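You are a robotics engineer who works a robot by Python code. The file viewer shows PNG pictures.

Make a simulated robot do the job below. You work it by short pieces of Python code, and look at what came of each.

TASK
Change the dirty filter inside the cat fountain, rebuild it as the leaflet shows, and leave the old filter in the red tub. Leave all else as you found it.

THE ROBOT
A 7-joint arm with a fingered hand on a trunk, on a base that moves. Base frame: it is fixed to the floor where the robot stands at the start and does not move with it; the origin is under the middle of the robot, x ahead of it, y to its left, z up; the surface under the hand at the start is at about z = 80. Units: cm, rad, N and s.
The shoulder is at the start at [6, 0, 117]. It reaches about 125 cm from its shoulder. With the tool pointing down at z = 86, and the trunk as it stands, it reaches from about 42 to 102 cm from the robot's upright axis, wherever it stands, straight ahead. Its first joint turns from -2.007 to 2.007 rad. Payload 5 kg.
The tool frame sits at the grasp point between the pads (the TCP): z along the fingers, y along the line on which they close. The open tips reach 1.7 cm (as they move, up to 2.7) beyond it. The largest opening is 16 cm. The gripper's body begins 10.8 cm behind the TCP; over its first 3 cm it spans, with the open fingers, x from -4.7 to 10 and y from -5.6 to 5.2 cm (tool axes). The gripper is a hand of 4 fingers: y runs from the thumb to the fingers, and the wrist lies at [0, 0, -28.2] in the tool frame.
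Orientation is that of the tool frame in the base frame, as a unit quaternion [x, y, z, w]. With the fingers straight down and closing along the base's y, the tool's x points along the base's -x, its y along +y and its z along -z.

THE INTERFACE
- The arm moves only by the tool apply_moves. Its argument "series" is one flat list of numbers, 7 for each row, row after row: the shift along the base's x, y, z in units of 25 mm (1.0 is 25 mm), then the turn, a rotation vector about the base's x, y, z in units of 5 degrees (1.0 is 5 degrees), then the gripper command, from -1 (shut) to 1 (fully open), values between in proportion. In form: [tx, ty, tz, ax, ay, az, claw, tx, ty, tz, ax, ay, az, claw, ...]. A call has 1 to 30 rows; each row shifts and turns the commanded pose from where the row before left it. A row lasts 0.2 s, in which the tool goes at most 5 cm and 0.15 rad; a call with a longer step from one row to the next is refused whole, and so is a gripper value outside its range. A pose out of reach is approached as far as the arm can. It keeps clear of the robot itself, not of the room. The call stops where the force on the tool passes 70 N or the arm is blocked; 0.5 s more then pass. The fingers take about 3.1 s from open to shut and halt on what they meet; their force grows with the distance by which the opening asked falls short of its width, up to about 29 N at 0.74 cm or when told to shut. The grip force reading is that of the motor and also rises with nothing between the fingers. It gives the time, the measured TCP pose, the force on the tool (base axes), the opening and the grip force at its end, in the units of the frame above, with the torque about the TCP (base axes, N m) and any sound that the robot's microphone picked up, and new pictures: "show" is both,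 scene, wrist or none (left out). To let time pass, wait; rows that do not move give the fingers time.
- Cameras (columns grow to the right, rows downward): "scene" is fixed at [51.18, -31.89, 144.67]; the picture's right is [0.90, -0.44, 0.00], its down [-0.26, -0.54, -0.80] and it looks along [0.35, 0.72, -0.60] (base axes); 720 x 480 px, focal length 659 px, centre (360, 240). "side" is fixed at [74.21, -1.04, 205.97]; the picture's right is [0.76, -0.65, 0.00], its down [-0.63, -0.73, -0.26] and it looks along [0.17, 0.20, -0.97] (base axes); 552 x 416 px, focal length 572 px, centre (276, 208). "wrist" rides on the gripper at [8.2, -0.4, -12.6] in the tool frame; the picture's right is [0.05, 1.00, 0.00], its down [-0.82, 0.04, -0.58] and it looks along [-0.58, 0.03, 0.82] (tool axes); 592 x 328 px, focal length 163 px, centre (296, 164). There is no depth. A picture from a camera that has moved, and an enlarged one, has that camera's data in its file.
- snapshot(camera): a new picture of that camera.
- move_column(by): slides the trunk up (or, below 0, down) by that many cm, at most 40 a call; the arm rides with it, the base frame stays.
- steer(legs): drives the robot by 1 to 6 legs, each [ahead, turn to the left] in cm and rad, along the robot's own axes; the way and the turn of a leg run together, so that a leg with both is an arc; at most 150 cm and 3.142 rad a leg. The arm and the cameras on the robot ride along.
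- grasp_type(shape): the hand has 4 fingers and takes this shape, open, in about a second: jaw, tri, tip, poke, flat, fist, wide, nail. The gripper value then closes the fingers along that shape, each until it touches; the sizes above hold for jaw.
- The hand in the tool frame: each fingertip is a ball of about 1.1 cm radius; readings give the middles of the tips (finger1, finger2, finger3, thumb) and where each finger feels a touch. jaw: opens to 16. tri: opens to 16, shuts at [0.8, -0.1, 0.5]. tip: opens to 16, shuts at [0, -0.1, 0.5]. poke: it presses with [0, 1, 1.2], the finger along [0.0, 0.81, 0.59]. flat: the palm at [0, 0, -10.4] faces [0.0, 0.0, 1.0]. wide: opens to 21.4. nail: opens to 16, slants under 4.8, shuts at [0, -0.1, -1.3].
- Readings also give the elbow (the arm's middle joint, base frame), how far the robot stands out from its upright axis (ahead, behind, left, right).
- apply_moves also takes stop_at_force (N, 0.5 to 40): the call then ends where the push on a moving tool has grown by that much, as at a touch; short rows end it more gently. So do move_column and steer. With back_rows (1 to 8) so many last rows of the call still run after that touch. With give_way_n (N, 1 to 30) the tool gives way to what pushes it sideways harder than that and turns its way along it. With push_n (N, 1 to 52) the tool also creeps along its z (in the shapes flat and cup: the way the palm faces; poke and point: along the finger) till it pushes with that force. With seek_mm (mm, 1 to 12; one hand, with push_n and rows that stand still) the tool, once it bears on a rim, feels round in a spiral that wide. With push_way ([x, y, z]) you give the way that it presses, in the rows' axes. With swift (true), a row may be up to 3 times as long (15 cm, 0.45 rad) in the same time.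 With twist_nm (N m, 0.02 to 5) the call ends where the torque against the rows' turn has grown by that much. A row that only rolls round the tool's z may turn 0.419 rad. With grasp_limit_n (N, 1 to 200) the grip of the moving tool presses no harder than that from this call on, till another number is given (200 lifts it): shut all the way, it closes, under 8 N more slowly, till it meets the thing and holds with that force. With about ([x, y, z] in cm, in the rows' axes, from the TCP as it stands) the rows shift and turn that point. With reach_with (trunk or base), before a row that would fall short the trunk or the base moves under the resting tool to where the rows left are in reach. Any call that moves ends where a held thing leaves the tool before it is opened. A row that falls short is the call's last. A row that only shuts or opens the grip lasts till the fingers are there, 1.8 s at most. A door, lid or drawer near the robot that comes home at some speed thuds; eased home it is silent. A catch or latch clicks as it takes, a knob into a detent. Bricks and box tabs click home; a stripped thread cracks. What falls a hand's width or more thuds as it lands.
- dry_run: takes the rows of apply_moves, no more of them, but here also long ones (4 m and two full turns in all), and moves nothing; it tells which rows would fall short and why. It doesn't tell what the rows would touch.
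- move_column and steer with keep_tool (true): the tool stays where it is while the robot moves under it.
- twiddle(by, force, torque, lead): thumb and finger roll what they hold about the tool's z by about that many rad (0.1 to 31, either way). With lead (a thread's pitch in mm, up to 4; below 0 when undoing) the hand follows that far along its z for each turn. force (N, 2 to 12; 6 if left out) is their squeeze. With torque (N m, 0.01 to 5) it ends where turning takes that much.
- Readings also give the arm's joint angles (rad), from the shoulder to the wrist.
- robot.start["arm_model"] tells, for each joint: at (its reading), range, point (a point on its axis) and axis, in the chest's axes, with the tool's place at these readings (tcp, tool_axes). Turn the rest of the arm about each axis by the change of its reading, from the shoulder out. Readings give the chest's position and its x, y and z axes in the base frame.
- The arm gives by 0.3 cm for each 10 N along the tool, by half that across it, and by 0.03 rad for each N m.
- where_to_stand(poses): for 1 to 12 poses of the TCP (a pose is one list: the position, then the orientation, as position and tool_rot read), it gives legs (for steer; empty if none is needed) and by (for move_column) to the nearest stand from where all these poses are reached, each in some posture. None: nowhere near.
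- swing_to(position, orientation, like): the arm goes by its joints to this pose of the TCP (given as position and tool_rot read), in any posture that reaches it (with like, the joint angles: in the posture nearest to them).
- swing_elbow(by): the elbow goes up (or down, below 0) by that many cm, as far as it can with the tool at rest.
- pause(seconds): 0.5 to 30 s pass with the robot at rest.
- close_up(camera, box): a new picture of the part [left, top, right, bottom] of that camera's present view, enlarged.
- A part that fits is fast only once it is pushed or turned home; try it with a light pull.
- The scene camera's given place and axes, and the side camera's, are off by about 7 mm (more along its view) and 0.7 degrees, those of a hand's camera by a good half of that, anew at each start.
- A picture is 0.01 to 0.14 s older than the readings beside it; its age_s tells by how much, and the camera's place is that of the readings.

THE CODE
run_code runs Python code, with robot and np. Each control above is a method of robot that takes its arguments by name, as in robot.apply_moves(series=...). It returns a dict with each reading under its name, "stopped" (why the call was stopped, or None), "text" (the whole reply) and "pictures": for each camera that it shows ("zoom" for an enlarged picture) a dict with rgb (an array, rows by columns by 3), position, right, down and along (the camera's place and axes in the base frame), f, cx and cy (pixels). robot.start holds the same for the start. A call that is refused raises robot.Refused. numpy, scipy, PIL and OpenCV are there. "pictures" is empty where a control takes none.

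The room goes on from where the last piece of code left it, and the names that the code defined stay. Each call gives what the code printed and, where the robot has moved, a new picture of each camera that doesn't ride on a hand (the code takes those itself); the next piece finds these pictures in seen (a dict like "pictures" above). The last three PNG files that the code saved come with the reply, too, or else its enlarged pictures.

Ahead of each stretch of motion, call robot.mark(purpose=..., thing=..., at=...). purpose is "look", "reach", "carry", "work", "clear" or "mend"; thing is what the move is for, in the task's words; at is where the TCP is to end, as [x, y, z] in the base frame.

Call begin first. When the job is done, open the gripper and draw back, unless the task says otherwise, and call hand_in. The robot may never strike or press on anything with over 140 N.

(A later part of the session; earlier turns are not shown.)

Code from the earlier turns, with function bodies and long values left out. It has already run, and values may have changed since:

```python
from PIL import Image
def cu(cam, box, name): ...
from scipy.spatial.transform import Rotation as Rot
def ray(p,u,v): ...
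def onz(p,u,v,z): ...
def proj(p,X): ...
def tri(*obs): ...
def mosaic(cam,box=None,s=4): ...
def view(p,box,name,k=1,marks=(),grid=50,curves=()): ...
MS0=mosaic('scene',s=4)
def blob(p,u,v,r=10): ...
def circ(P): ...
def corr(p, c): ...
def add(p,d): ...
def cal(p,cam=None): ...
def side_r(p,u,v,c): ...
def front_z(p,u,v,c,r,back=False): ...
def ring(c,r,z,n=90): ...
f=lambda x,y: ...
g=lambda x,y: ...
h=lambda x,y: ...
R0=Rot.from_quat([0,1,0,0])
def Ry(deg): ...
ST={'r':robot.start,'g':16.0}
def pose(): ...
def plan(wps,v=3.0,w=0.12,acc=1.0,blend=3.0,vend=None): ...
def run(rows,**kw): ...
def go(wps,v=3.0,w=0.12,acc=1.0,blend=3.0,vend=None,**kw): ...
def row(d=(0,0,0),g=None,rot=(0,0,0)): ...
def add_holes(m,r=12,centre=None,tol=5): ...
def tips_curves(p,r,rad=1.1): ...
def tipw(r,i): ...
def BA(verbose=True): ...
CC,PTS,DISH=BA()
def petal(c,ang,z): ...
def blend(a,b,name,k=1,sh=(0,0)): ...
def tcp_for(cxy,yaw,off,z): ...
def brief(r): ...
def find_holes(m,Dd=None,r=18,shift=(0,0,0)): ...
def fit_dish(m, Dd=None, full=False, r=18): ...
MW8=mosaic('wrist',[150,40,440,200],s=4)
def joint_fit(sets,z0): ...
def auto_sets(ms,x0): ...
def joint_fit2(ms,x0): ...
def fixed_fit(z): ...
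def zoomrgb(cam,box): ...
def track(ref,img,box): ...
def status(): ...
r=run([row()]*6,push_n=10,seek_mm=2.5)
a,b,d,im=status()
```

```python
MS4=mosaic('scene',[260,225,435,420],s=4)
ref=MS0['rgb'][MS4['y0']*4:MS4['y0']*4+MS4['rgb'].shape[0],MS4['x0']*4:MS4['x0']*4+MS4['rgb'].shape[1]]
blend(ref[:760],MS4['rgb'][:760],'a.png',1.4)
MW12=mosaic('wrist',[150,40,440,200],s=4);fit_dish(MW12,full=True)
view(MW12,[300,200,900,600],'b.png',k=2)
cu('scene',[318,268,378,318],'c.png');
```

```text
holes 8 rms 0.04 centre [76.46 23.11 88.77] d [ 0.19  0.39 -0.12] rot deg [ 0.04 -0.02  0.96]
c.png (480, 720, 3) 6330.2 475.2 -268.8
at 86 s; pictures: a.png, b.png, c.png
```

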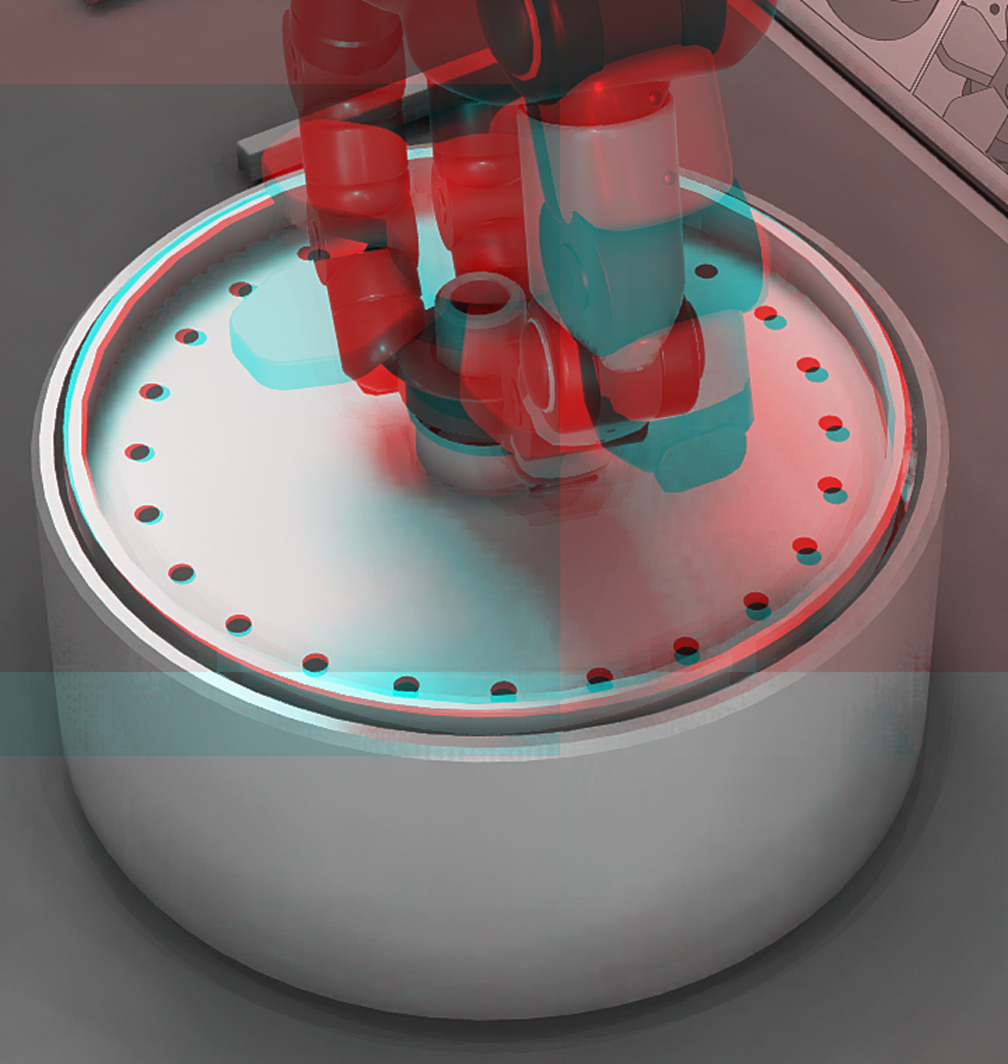

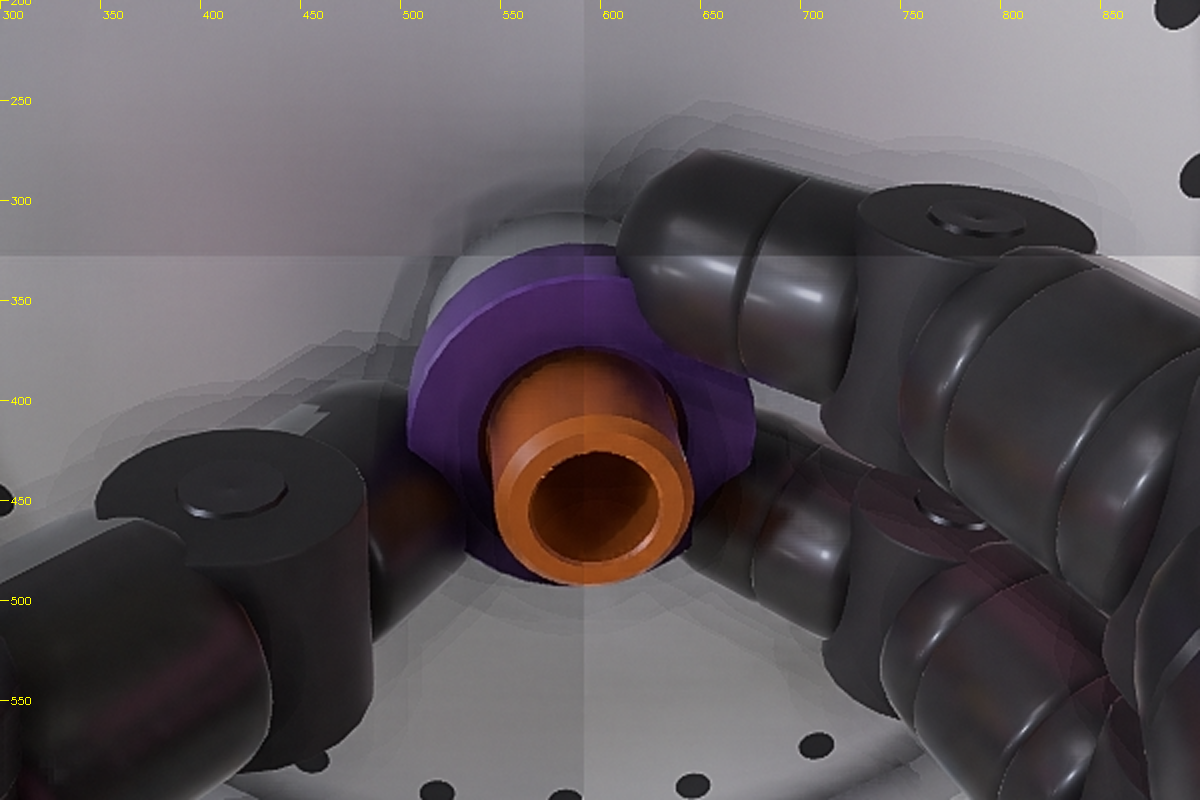

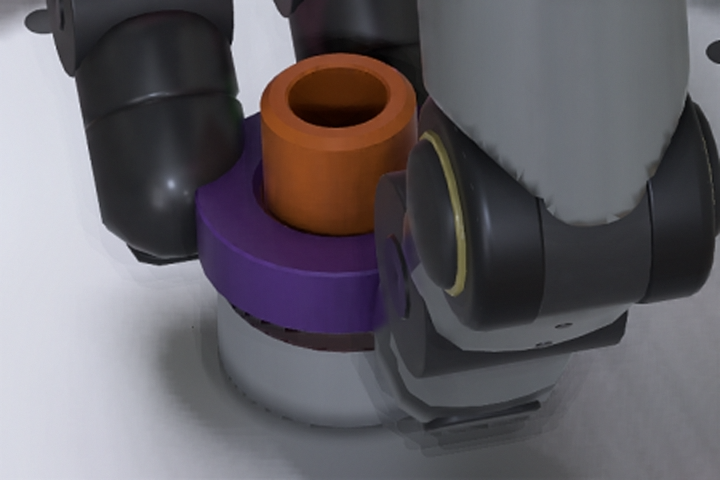

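```python
r=run([row()]*2+[row((0.02,-0.12,0.0),rot=(0.2,-0.2,0))]*3+[row()]*2,grasp_limit_n=10);a,b,d,im=status()
print(r['fingertips'])
J=fixed_fit(88.9)
Image.fromarray(im).save('a.png')
MW12=mosaic('wrist',[150,40,440,200],s=4)
view(MW12,[300,200,900,600],'b.png',k=2)
```

```text
t 87.5 stop  pos [77.34, 22.49, 91.28] rot [  2.41   0.57 -10.44] F [-0.5, 0.5, -0.5] T [0.04, 0.01, -0.01] gap 2.09 gf 10.5
    {'mean force': [-0.73, 0.06, -0.53], 'touch': [[2.61, 1.25, 0.38], [0.24, 1.73, 0.63], None, [0.47, -1.49, 0.46]]}
      tube [-0.04  0.52  0.94] ring [0.02 0.22 0.75] dish [-0.11  0.05  0.98]
[[3.04, 1.57, 0.42], [-0.08, 2.23, 0.74], [-2.98, 9.43, 0.5], [0.02, -2.23, 0.4]]
n [18, 11] [76.26  22.936 88.881] [-0.15  0.05  0.9 ] rms 0.17
at 88 s; pictures: scene, side, a.png, b.png
```

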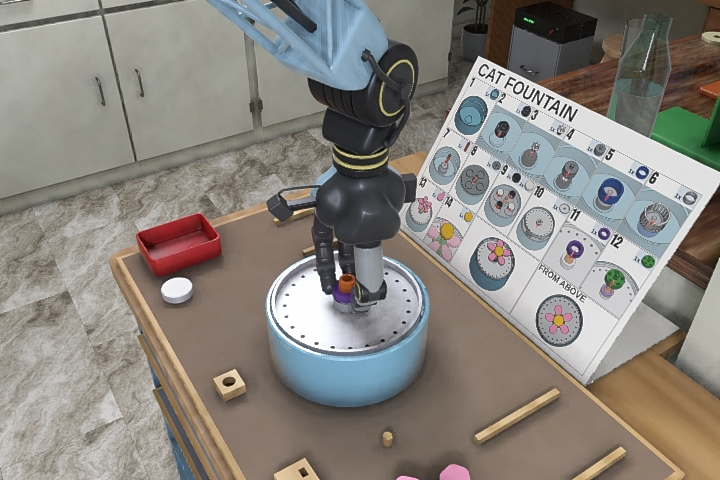

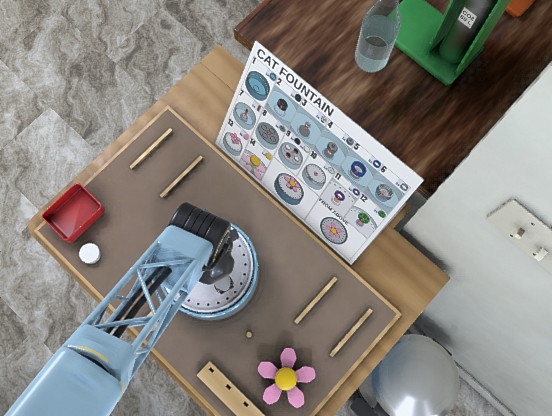

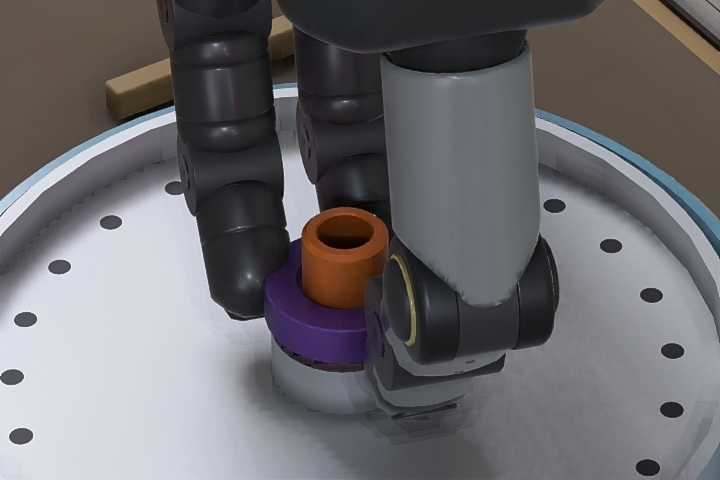

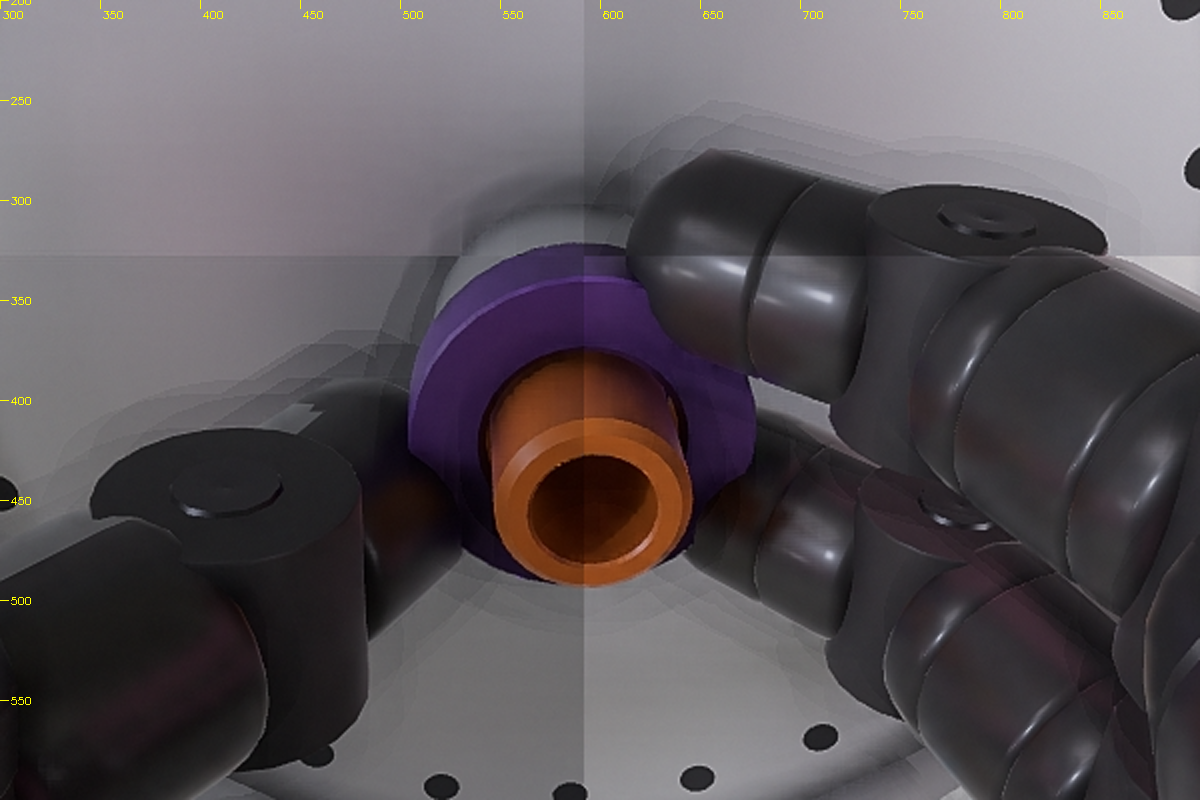

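```python
r=run([row((-0.015,-0.05,-0.1),rot=(-0.1,0,0))]*4+[row((0,0,-0.1))]*3+[row()]*2,stop_at_force=7);a,b,d,im=status()
print(r['fingertips'])
J=fixed_fit(88.9)
Image.fromarray(im).save('a.png')
```

```text
t 89.5 stop  pos [77.31, 22.17, 90.93] rot [  2.29   0.11 -10.44] F [0.5, 0.9, 5.8] T [0.13, 0.0, 0.0] gap 2.2 gf 9.7
    {'mean force': [-0.28, 0.69, 6.02], 'touch': [[2.63, 1.23, 0.34], [0.1, 1.81, 0.58], [-2.99, 9.4, 1.57], [0.41, -1.5, 0.38]]}
      tube [ 0.05 -0.04  0.97] ring [ 0.01 -0.03  0.85] dish [ 0.   -0.08  0.99]
[[3.04, 1.57, 0.42], [-0.05, 2.14, 0.53], [-3.03, 9.53, 0.5], [0.02, -2.24, 0.28]]
n [18, 11] [76.312 22.734 88.883] [-0.16  0.05  0.88] rms 0.16
at 90 s; pictures: scene, side, a.png
```

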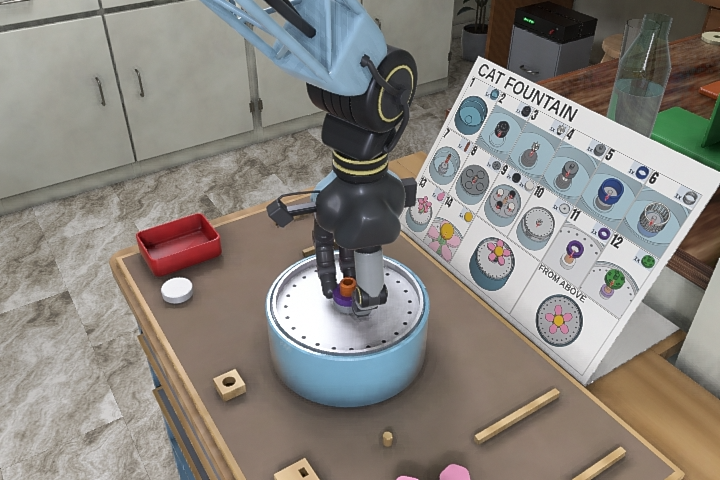

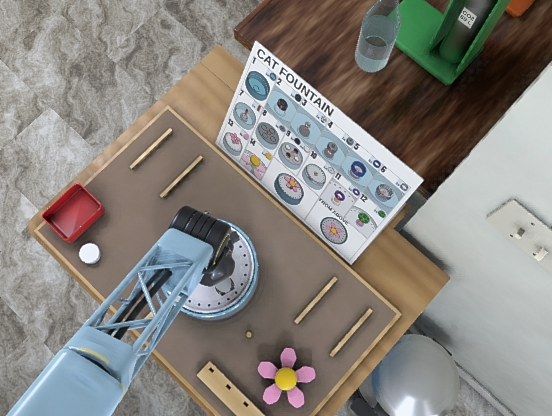

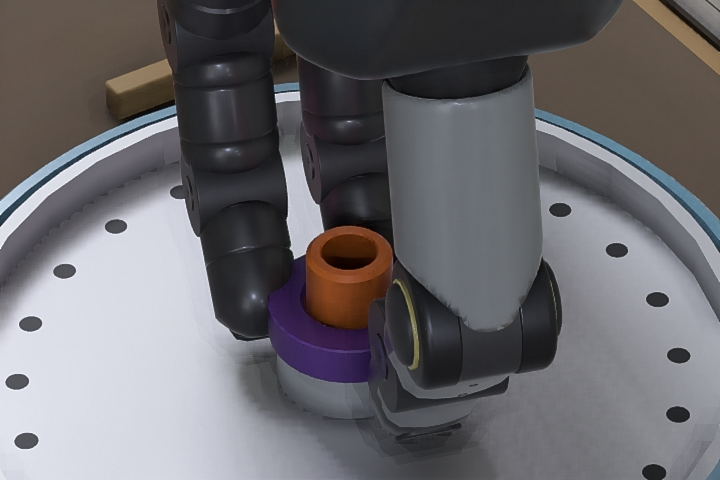

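```python
robot.mark(purpose='mend',thing='tube, pressed home on the pump',at=[76.3,22.85,94.0])
r=run([row((0,0,0.1),g=2.6),row((0,0,0.1),g=3.6),row((0,0,0.05),g=4.6),row(g=5.6),row(g=5.6)]);a,b,d,im=status()
p,_=pose()
r=go([(p+[0,0,2.5],None,5.6),([76.4,22.85,96.2],-10.5,5.6)],v=2.0,blend=1.5)
r=brief(robot.grasp_type(shape='jaw'));ST['g']=16
r=go([([76.33,22.86,95.0],-10.5,0.0)],v=3,acc=3,grasp_limit_n=25)
print(r['fingertips']);a,b,d,im=status()
Image.fromarray(im).save('a.png')
MW13=mosaic('wrist',[150,40,440,200],s=4);e=fit_dish(MW13)
view(MW13,[200,100,1000,656],'b.png',k=1.5)
```

```text
t 92.6 stop  pos [77.31, 22.26, 90.75] rot [  2.06   0.23 -10.55] F [-0.5, -0.3, 1.8] T [-0.04, 0.01, 0.02] gap 5.64 gf 9.4
    {'mean force': [-0.27, 0.21, 3.16], 'touch': [None, None, None, [0.01, -4.68, 1.86]]}
      tube [0.01 0.08 0.95] ring [-0.    0.08  0.92] dish [0.02 0.11 0.99]
t 93.4 stop stopped in row 2: the held thing left the tool; the commanded pose is  pos [77.43, 22.19, 90.84] rot [  2.06   0.11 -10.44] F [0.4, 0.3, 0.6] T [-0.06, 0.04, 0.03] gap 5.57 gf 0.0
    {'touch': [None, None, None, [-0.2, -4.59, 1.89]]}
t 94.5 stop  pos [77.38, 22.24, 90.95] rot [  2.06   0.11 -10.44] F [-0.1, 0.7, 4.2] T [-0.06, -0.03, 0.02] gap 15.93 gf 0.0
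    {'touch': [[3.36, 8.46, 1.33], [-0.65, 8.73, 1.1], [-3.01, 9.3, 1.49], [-0.68, -8.87, 1.12]]}
t 98.4 stop  pos [76.27, 22.74, 94.85] rot [  0.11   0.11 -10.33] F [-1.0, 1.2, -0.1] T [0.03, -0.07, 0.0] gap 1.37 gf 0.0
[[3.01, 1.12, 0.7], [-0.03, 1.16, 0.66], [-3.04, 1.39, 0.65], [0.03, -2.54, 0.43]]
      tube [ 0.08 -0.1   0.56] ring [-0.03 -0.09  0.95] dish [-0.   -0.03  0.99]
holes 14 rms 0.08 centre [76.27 22.55 88.8 ] d [ 0.01 -0.17 -0.09] rot deg [ 0.    0.   -1.41]
at 99 s; pictures: scene, side, a.png, b.png
```

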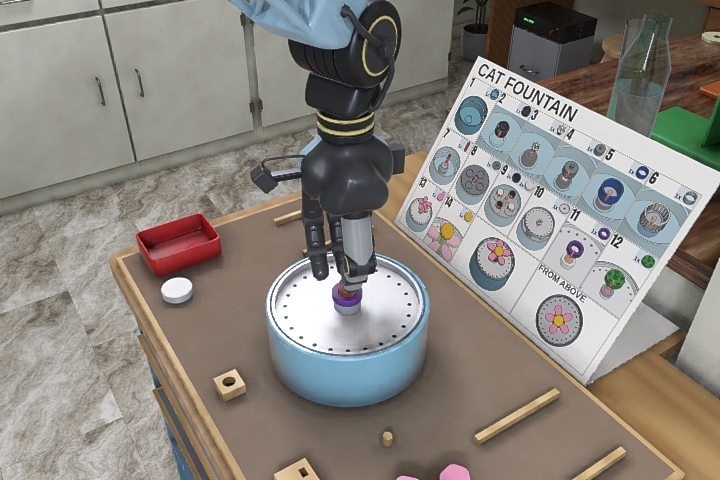

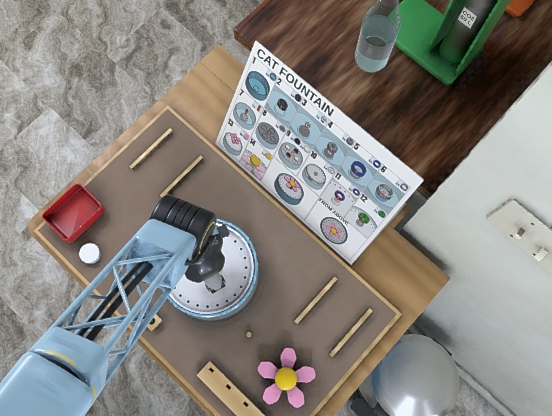

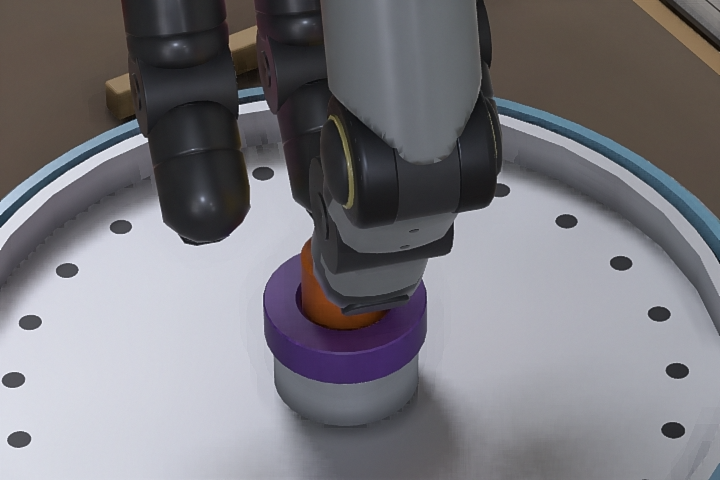

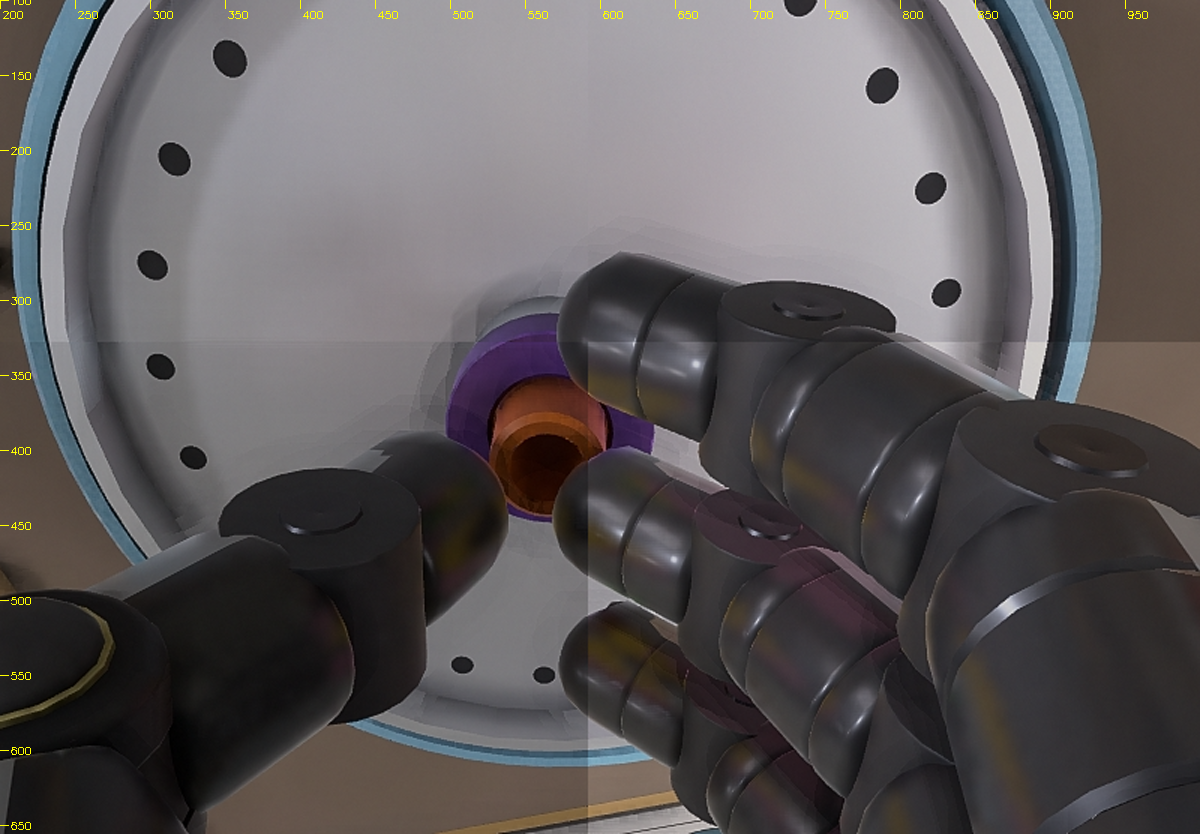

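```python
class Halt(Exception): pass
def run(rows,ok=False,**kw):
    for i in range(0,len(rows),30):
        r=robot.apply_moves(series=[float(x) for row_ in rows[i:i+30] for x in row_],**kw)
        ST['g']=(rows[i:i+30][-1][6]+1)*8;brief(r)
        if r['stopped']:
            if ok or ('stop_at_force' in kw and 'force' in r['stopped']): break
            raise Halt(r['stopped'])
    return r
MS4=mosaic('scene',[260,225,435,420],s=4)
blend(ref[:760],MS4['rgb'][:760],'a.png',1.4)
J=fixed_fit(88.9)
view(MS4,[0,0,10,10],'z.png')
import os;os.remove('z.png')
cu('scene',[318,268,378,318],'c.png');
```

```text
n [18, 13] [76.138 22.558 88.882] [-0.11  0.05 -1.29] rms 0.11
c.png (480, 720, 3) 6330.2 475.2 -268.8
at 99 s; pictures: a.png, c.png
```

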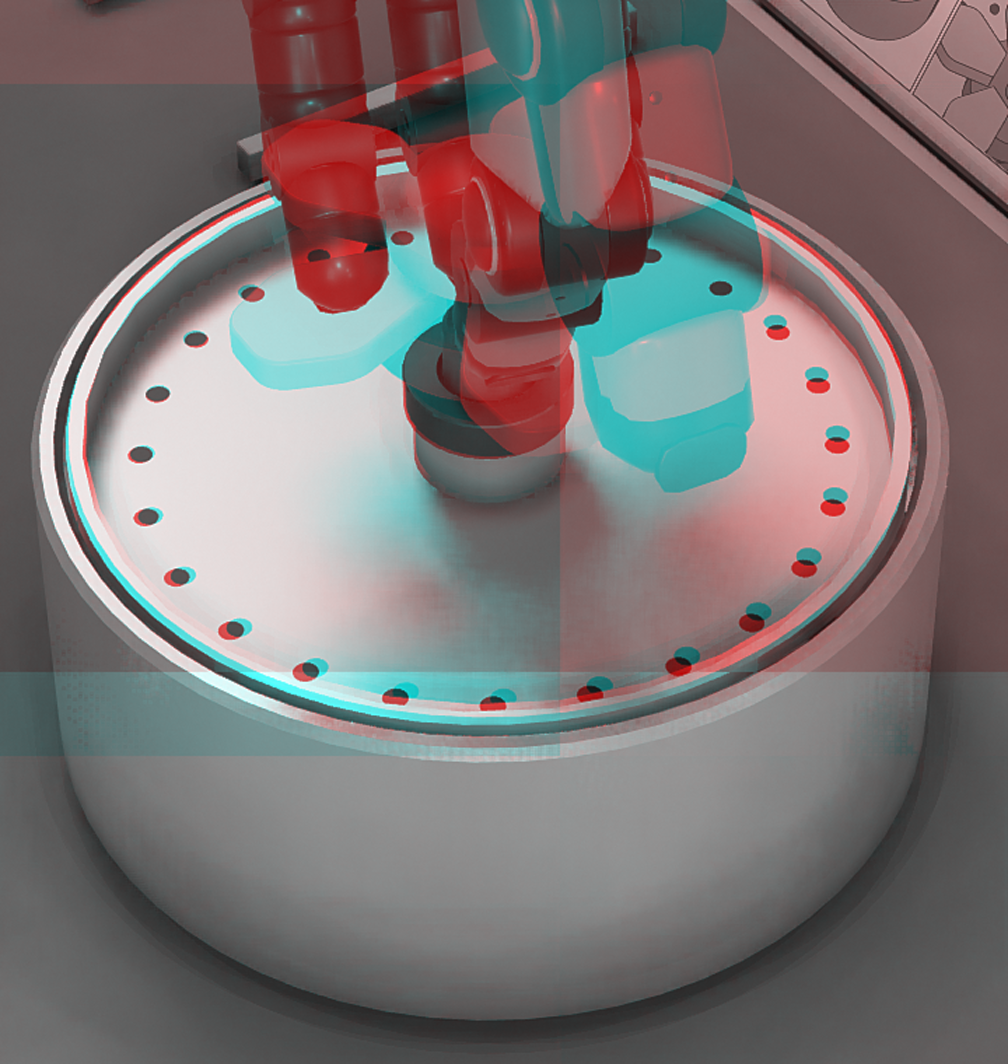

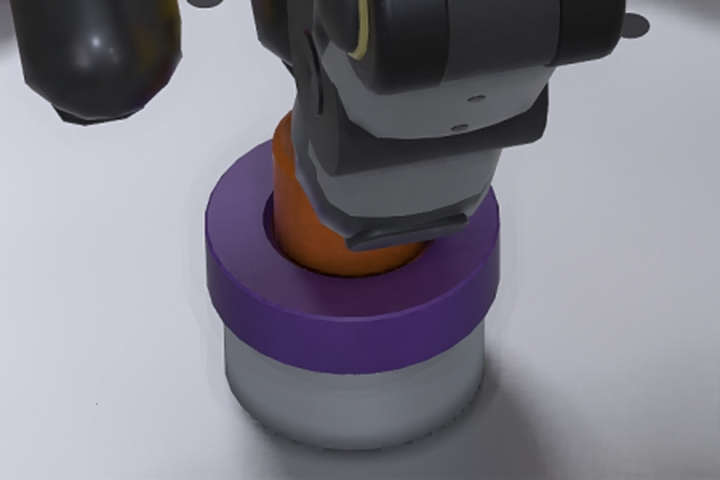

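```python
r=run([row((0.06,0,0),g=0)]+[row(g=0)]*3);print(r['fingertips'])
r=run([row((0,0,-0.25),g=0)]*3+[row((0,0,-0.15),g=0)]*10+[row(g=0)]*2,stop_at_force=30);print(r['fingertips'])
a,b,d,im=status()
cu('scene',[318,268,378,318],'c.png');
MW13=mosaic('wrist',[150,40,440,200],s=4);e=fit_dish(MW13)
view(MW13,[200,100,1000,656],'b.png',k=1.5)
```

```text
t 100.0 stop  pos [76.33, 22.86, 94.82] rot [  0.11   0.11 -10.33] F [0.5, -0.1, 0.1] T [0.0, -0.01, -0.01] gap 0.0 gf 25.2
    {'mean force': [-0.22, -0.16, 0.12]}
[[2.93, -0.49, 0.12], [0.05, 1.02, 0.72], [-3.03, -0.53, 0.12], [-0.04, -0.72, 0.18]]
t 103.4 stop stopped in row 14: the force on the tool changed by as much as was ask pos [76.6, 22.95, 94.3] rot [  0.11  -0.46 -10.44] F [0.3, 1.0, 5.2] T [-0.03, -0.01, -0.04] gap 0.0 gf 8.4
[[3.05, 0.36, 0.48], [-0.07, 1.1, 0.81], [-3.02, 0.42, 0.52], [-0.04, -0.83, 0.2]]
      tube [ 0.15 -0.36  0.58] ring [ 0.02 -0.08  0.95] dish [0.03 0.05 0.98]
c.png (480, 720, 3) 6330.2 475.2 -268.8
holes 11 rms 0.06 centre [76.37 22.71 88.79] d [ 0.11 -0.02 -0.1 ] rot deg [-0.    0.   -1.23]
at 103 s; pictures: scene, side, c.png, b.png
```

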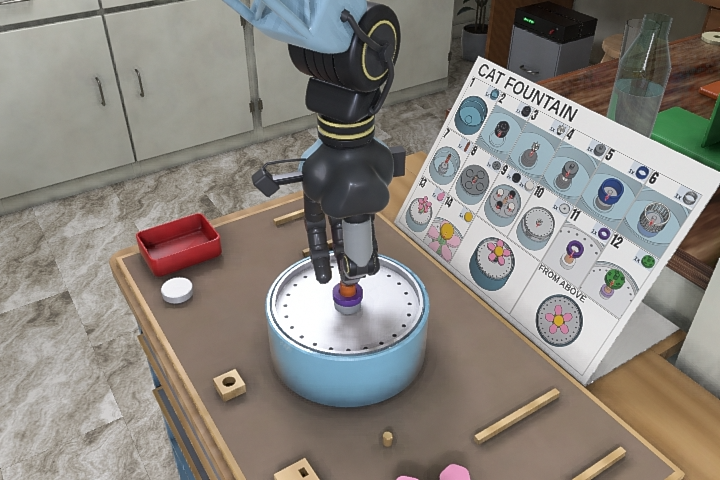

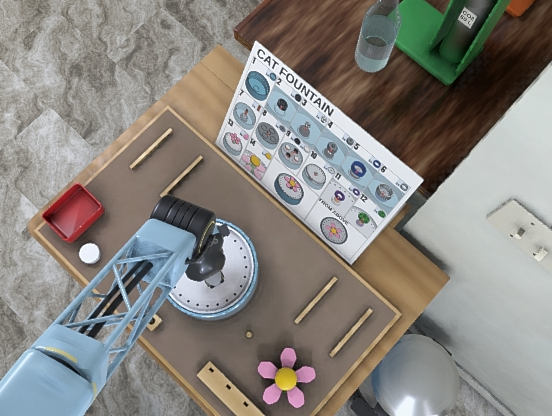

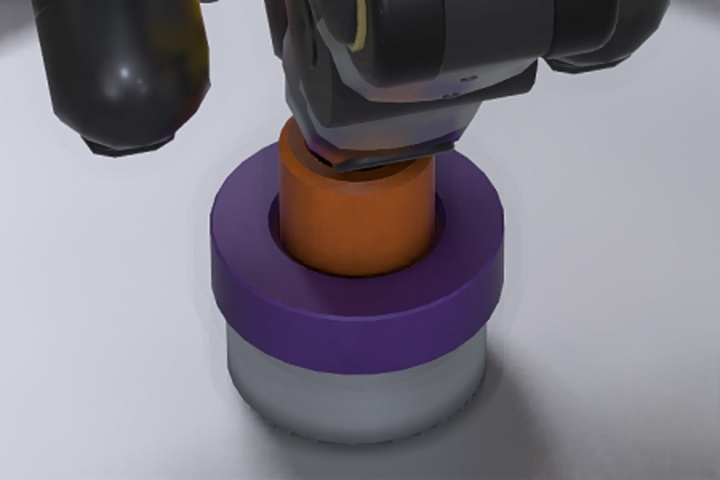

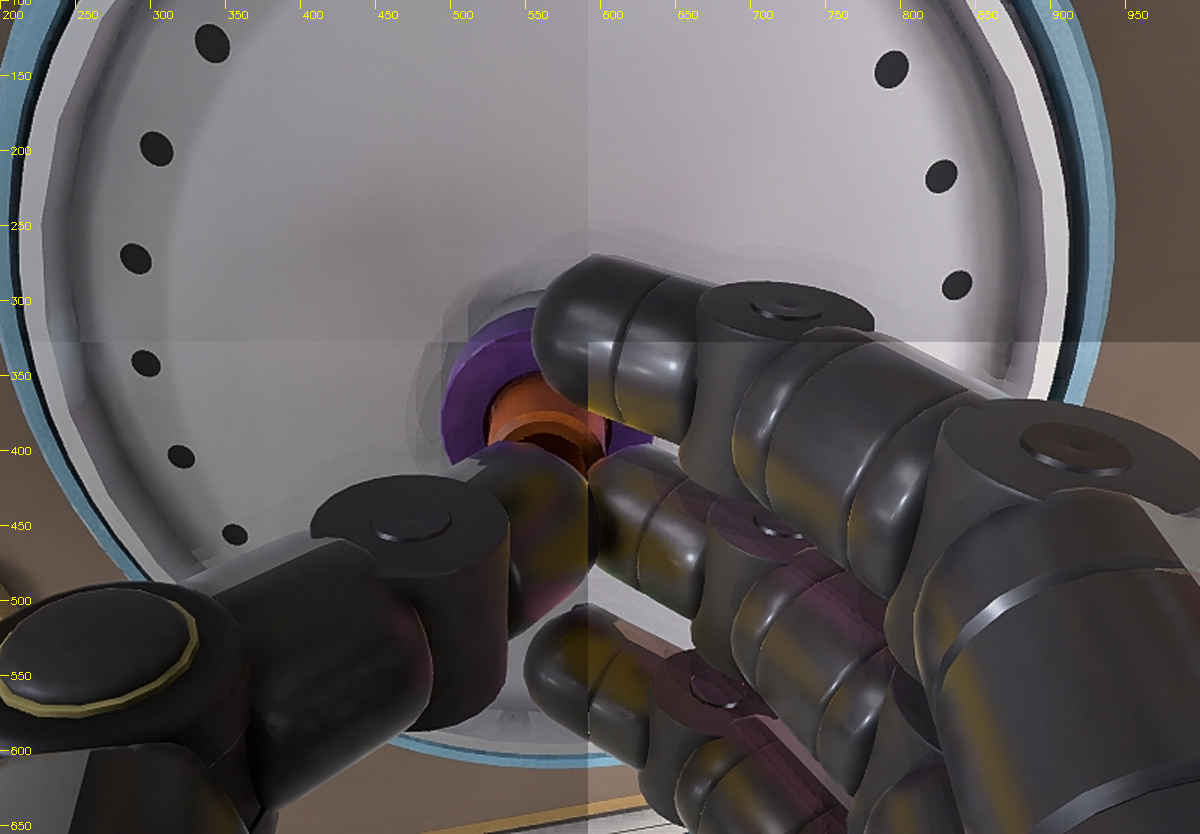

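```python
ca=DISH[:3]+e[:3]
T=tcp_for(ca,-10.5,(0.8,-0.05),ca[2]+2.3);print(T)
robot.mark(purpose='reach',thing='purple ring',at=list(T))
p,_=pose()
r=go([(p+[0.1,0,0.9],-10.5,0.8),([T[0],T[1],95.0],-10.5,5.2)],v=2.0,blend=0.6,ok=True,grasp_limit_n=10)
r=go([(T,-10.5,5.0)],v=1.5,acc=0.7)
print(r['fingertips'])
MW14=mosaic('wrist',[150,40,440,200],s=4);Dn=DISH.copy();Dn[4]-=np.radians(1.2);e=fit_dish(MW14,Dn)
def in_tool(m,X):
    # a point of the (calibrated) picture's frame, in the tool frame
    Rc=np.array([m['right'],m['down'],m['along']]).T
    return CT[0]+CT[1]@(Rc.T@(np.asarray(X)-m['position']))
CT=(np.array([8.2,-0.4,-12.6]),np.array([[0.052,0.9987,0.0003],[-0.8154,0.0423,-0.5774],[-0.5765,0.0303,0.8165]]).T)
print('axis in tool',in_tool(MW14,Dn[:3]+e[:3]).round(2))
e8=fit_dish(MW8);print('first grip',in_tool(MW8,DISH[:3]+e8[:3]).round(2))
J=fixed_fit(88.9);a,b,d,im=status()
view(MW14,[200,100,1000,656],'b.png',k=1.5)
```

```text
[77.16567959 22.61001971 91.09402351]
t 106.2 stop  pos [77.07, 22.53, 94.86] rot [  0.23   0.11 -10.55] F [0.3, 0.4, 0.1] T [-0.01, 0.03, -0.01] gap 5.18 gf 0.0
t 107.5 stop  pos [77.12, 22.59, 91.0] rot [ -0.23   0.23 -10.55] F [-0.2, -0.2, -0.2] T [0.01, 0.0, 0.03] gap 5.03 gf 0.1
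[[2.97, 3.63, 0.6], [-0.01, 3.59, 0.63], [-3.04, 3.51, 0.6], [0.05, -3.77, 0.41]]
holes 12 rms 0.19 centre [76.3  22.72 88.72] d [ 0.03  0.   -0.17] rot deg [ 0.    0.   -0.08]
axis in tool [0.85 0.06 2.15]
holes 15 rms 0.13 centre [76.4  22.75 88.71] d [ 0.14  0.03 -0.19] rot deg [ 0.    0.   -0.07]
first grip [0.77 0.22 2.23]
n [17, 13] [76.214 22.645 88.883] [-0.12  0.05 -1.22] rms 0.11
      tube [ 0.   -0.05  0.94] ring [ 0.   -0.05  0.91] dish [0.03 0.05 0.98]
at 108 s; pictures: scene, side, b.png
```

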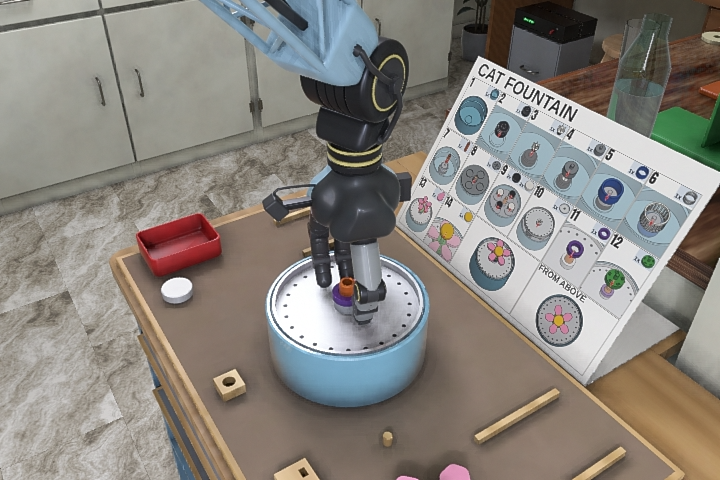

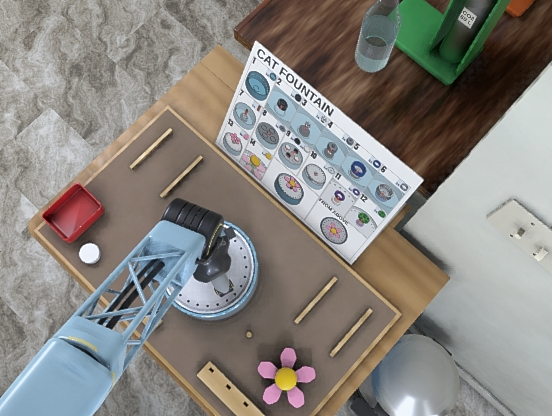

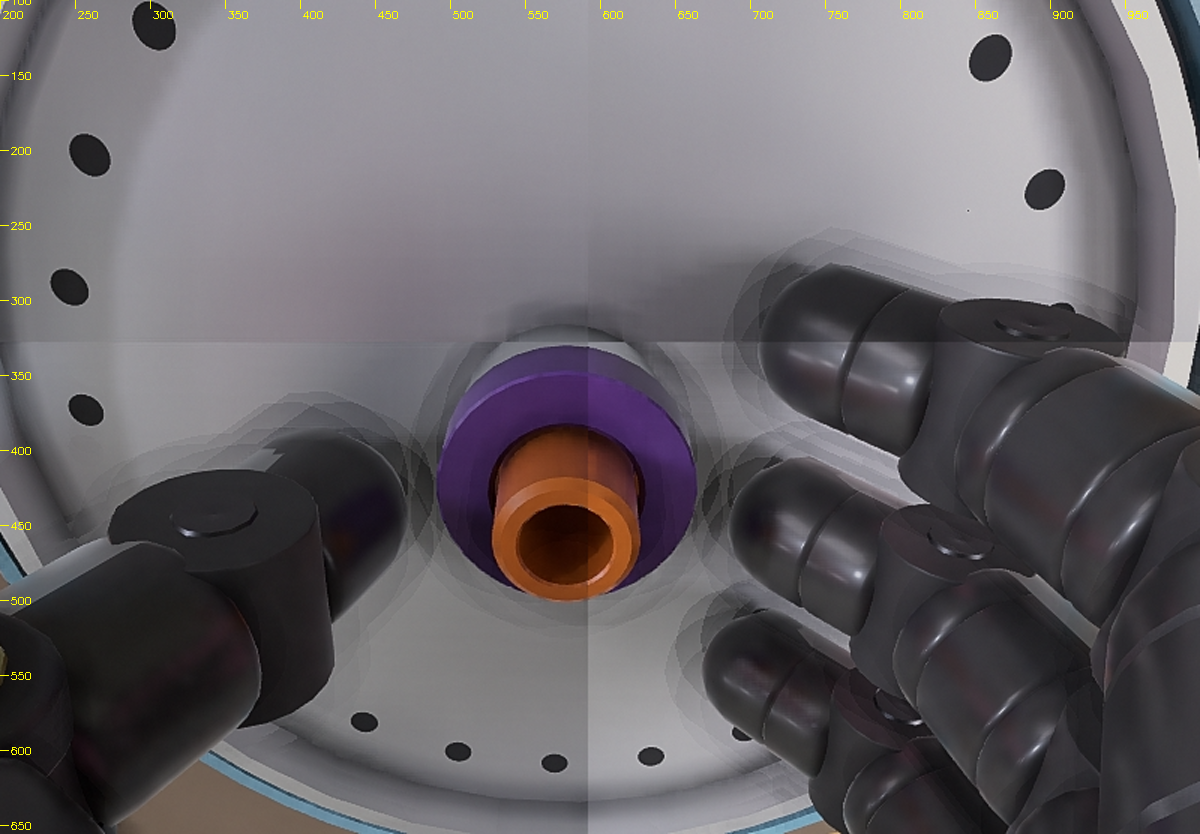

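```python
r=run([row((-0.02,-0.09,0.12),g=4.6),row((-0.02,-0.09,0.12),g=4.2),row(g=3.2),row(g=2.2),row(g=1.2),row(g=1.2),row(g=1.2),row(g=1.2)],grasp_limit_n=10)
print(r['fingertips']);a,b,d,im=status()
MW15=mosaic('wrist',[150,40,440,200],s=4);view(MW15,[200,100,1000,656],'b.png',k=1.5)
robot.mark(purpose='work',thing='purple ring',at=[77.1,22.4,91.9])
for i in range(8):
    F=np.array(r['mean force']);lat=np.clip(F[:2]*0.03,-0.06,0.06)*(np.abs(F[:2])>0.7)
    r=run([row((lat[0],lat[1],0.1)),row(),row(),row()]);a,b,d,im=status()
    if r.get('heard') or a[1]>0.17 or r['mean force'][2]<-10: break
Image.fromarray(im).save('a.png')
```

```text
t 110.4 stop  pos [77.2, 22.43, 91.15] rot [ -0.23   0.23 -10.55] F [-0.6, 1.0, -0.6] T [0.01, 0.03, 0.01] gap 2.63 gf 6.4
    {'mean force': [0.12, -0.25, 0.23], 'touch': [[2.28, 1.42, 0.56], [0.52, 1.85, 0.61], None, [0.52, -1.7, 0.42]]}
[[2.97, 2.0, 0.55], [0.0, 2.62, 0.62], [-3.01, 1.62, 0.52], [0.06, -2.73, 0.45]]
      tube [-0.01  0.    0.94] ring [-0.02  0.    0.87] dish [0.03 0.05 0.98]
t 111.3 stop  pos [77.2, 22.43, 91.16] rot [ -0.11   0.23 -10.55] F [-0.5, 0.2, 0.1] T [-0.01, 0.0, -0.02] gap 2.64 gf 7.2
    {'mean force': [0.29, 0.02, -0.11], 'touch': [[2.25, 1.39, 0.55], [0.46, 1.83, 0.65], None, [0.49, -1.63, 0.49]]}
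      tube [-0.03  0.02  0.93] ring [-0.04  0.03  0.88] dish [0.03 0.05 0.98]
t 112.2 stop  pos [77.28, 22.43, 91.3] rot [ -0.11   0.23 -10.55] F [0.2, 0.3, -0.4] T [0.03, 0.02, -0.02] gap 2.66 gf 6.8
    {'mean force': [-0.48, 0.1, 0.4], 'touch': [[2.27, 1.52, 0.59], [0.33, 1.91, 0.63], None, [0.51, -1.69, 0.42]]}
      tube [-0.02  0.21  0.93] ring [-0.14  0.2   0.75] dish [0.03 0.06 0.98]
at 112 s; pictures: scene, side, b.png, a.png
```

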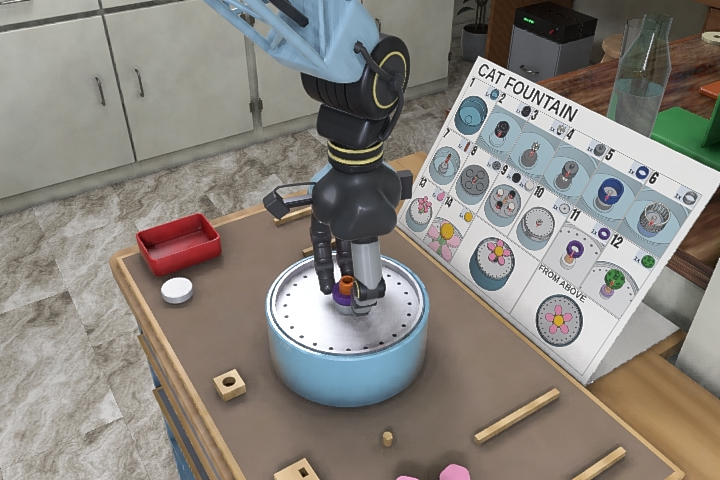

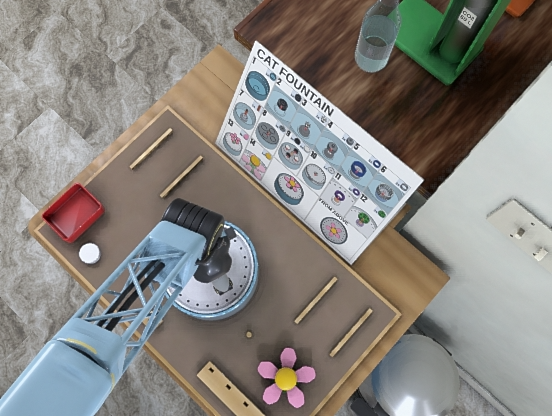

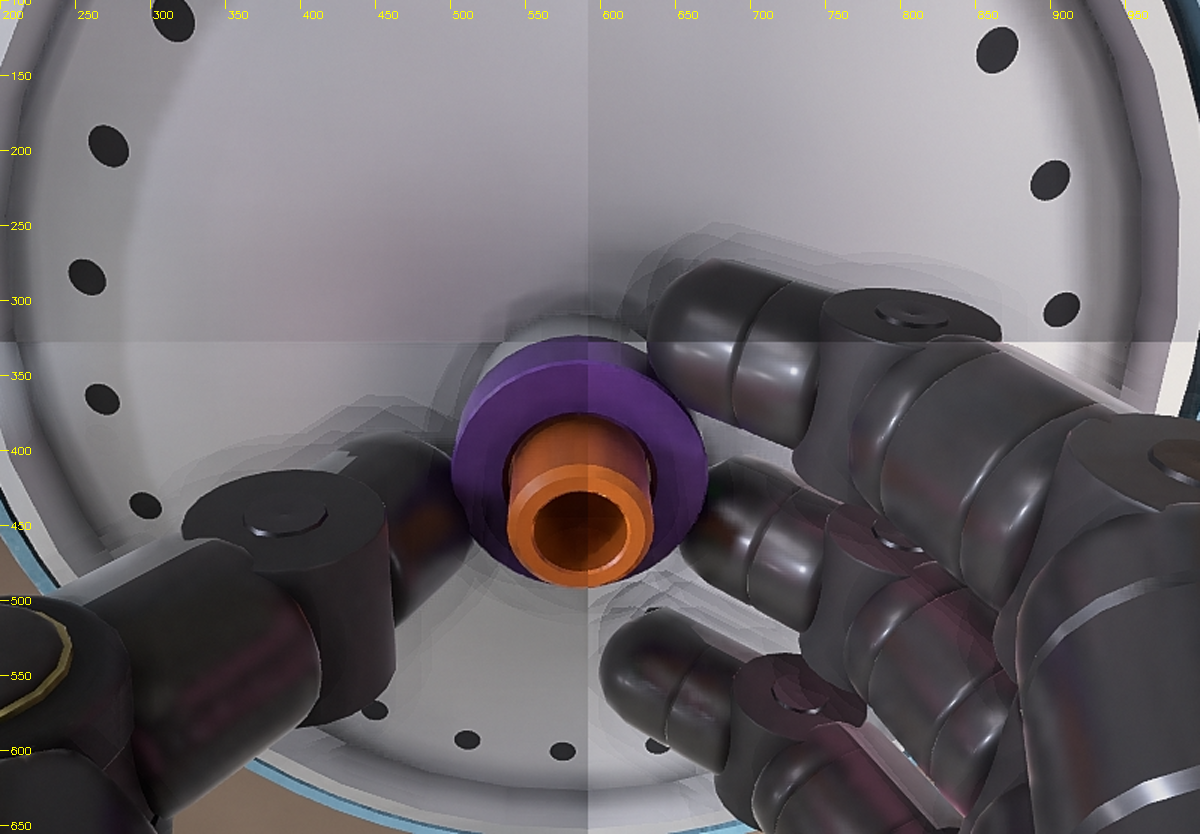

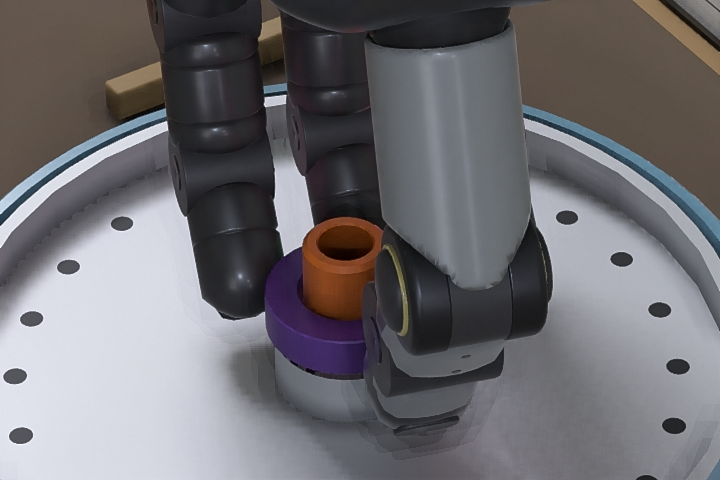

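```python
def Rl(th,yaw=-10.5): return Rot.from_euler('z',yaw,degrees=True)*Rot.from_euler('y',-th,degrees=True)*R0
PN=np.array([0,-0.05,0.52])
def pinch_tcp(Q,th): return np.array(Q)-Rl(th).apply(PN)
Q=np.array([76.2,22.58,90.72])
robot.mark(purpose='mend',thing='purple ring, with a finger bracing the dish',at=list(pinch_tcp(Q,12)))
r=run([row((0,0,-0.12),g=1.2),row((0,0,-0.1),g=1.2),row(g=3.0),row(g=4.0),row(g=5.0),row(g=5.0)],ok=True)
if not r['stopped']:
    r=go([(pinch_tcp(Q,12),Rl(12),5.0)],v=1.5,w=0.07,acc=0.7)
print(r['fingertips']);a,b,d,im=status()
Image.fromarray(im).save('a.png')
MW16=mosaic('wrist',[150,40,440,200],s=4)
q=cal(MW16);Rr=Rot.from_quat(r['tool_rot'])
Dn=DISH.copy();Dn[4]-=np.radians(1.2);e=fit_dish(MW16,Dn);ca=Dn[:3]+e[:3]
print('ring mid in tool',in_tool(MW16,ca+[0,0,1.83]).round(2))
view(MW16,[200,100,1000,656],'b.png',k=1.5,curves=tips_curves(q,r)+[proj(q,ring(ca,1.87,ca[2]+2.32))])
```

```text
t 114.5 stop  pos [77.08, 22.49, 91.28] rot [ -0.23   0.23 -10.55] F [0.5, 0.2, -0.2] T [0.03, -0.02, 0.04] gap 4.94 gf 0.1
    {'mean force': [0.11, -0.01, 0.53]}
t 116.2 stop  pos [76.07, 22.68, 91.16] rot [ -0.8  -12.3  -10.58] F [0.1, 0.2, 0.8] T [0.07, 0.02, -0.02] gap 4.99 gf 0.1
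    {'touch': [[3.68, 3.45, 1.93], None, None, None]}
[[3.02, 3.62, 0.64], [0.04, 3.57, 0.64], [-3.07, 3.53, 0.62], [-0.06, -3.76, 0.45]]
      tube [0.29 1.78 0.26] ring [ 0.09 -0.34  0.37] dish [-0.   -0.4   0.97]
holes 2 rms 0.0 centre [76.44 22.65 88.39] d [ 0.18 -0.07 -0.5 ] rot deg [0.   0.   0.73]
ring mid in tool [0.06 0.19 0.99]
at 116 s; pictures: scene, side, a.png, b.png
```

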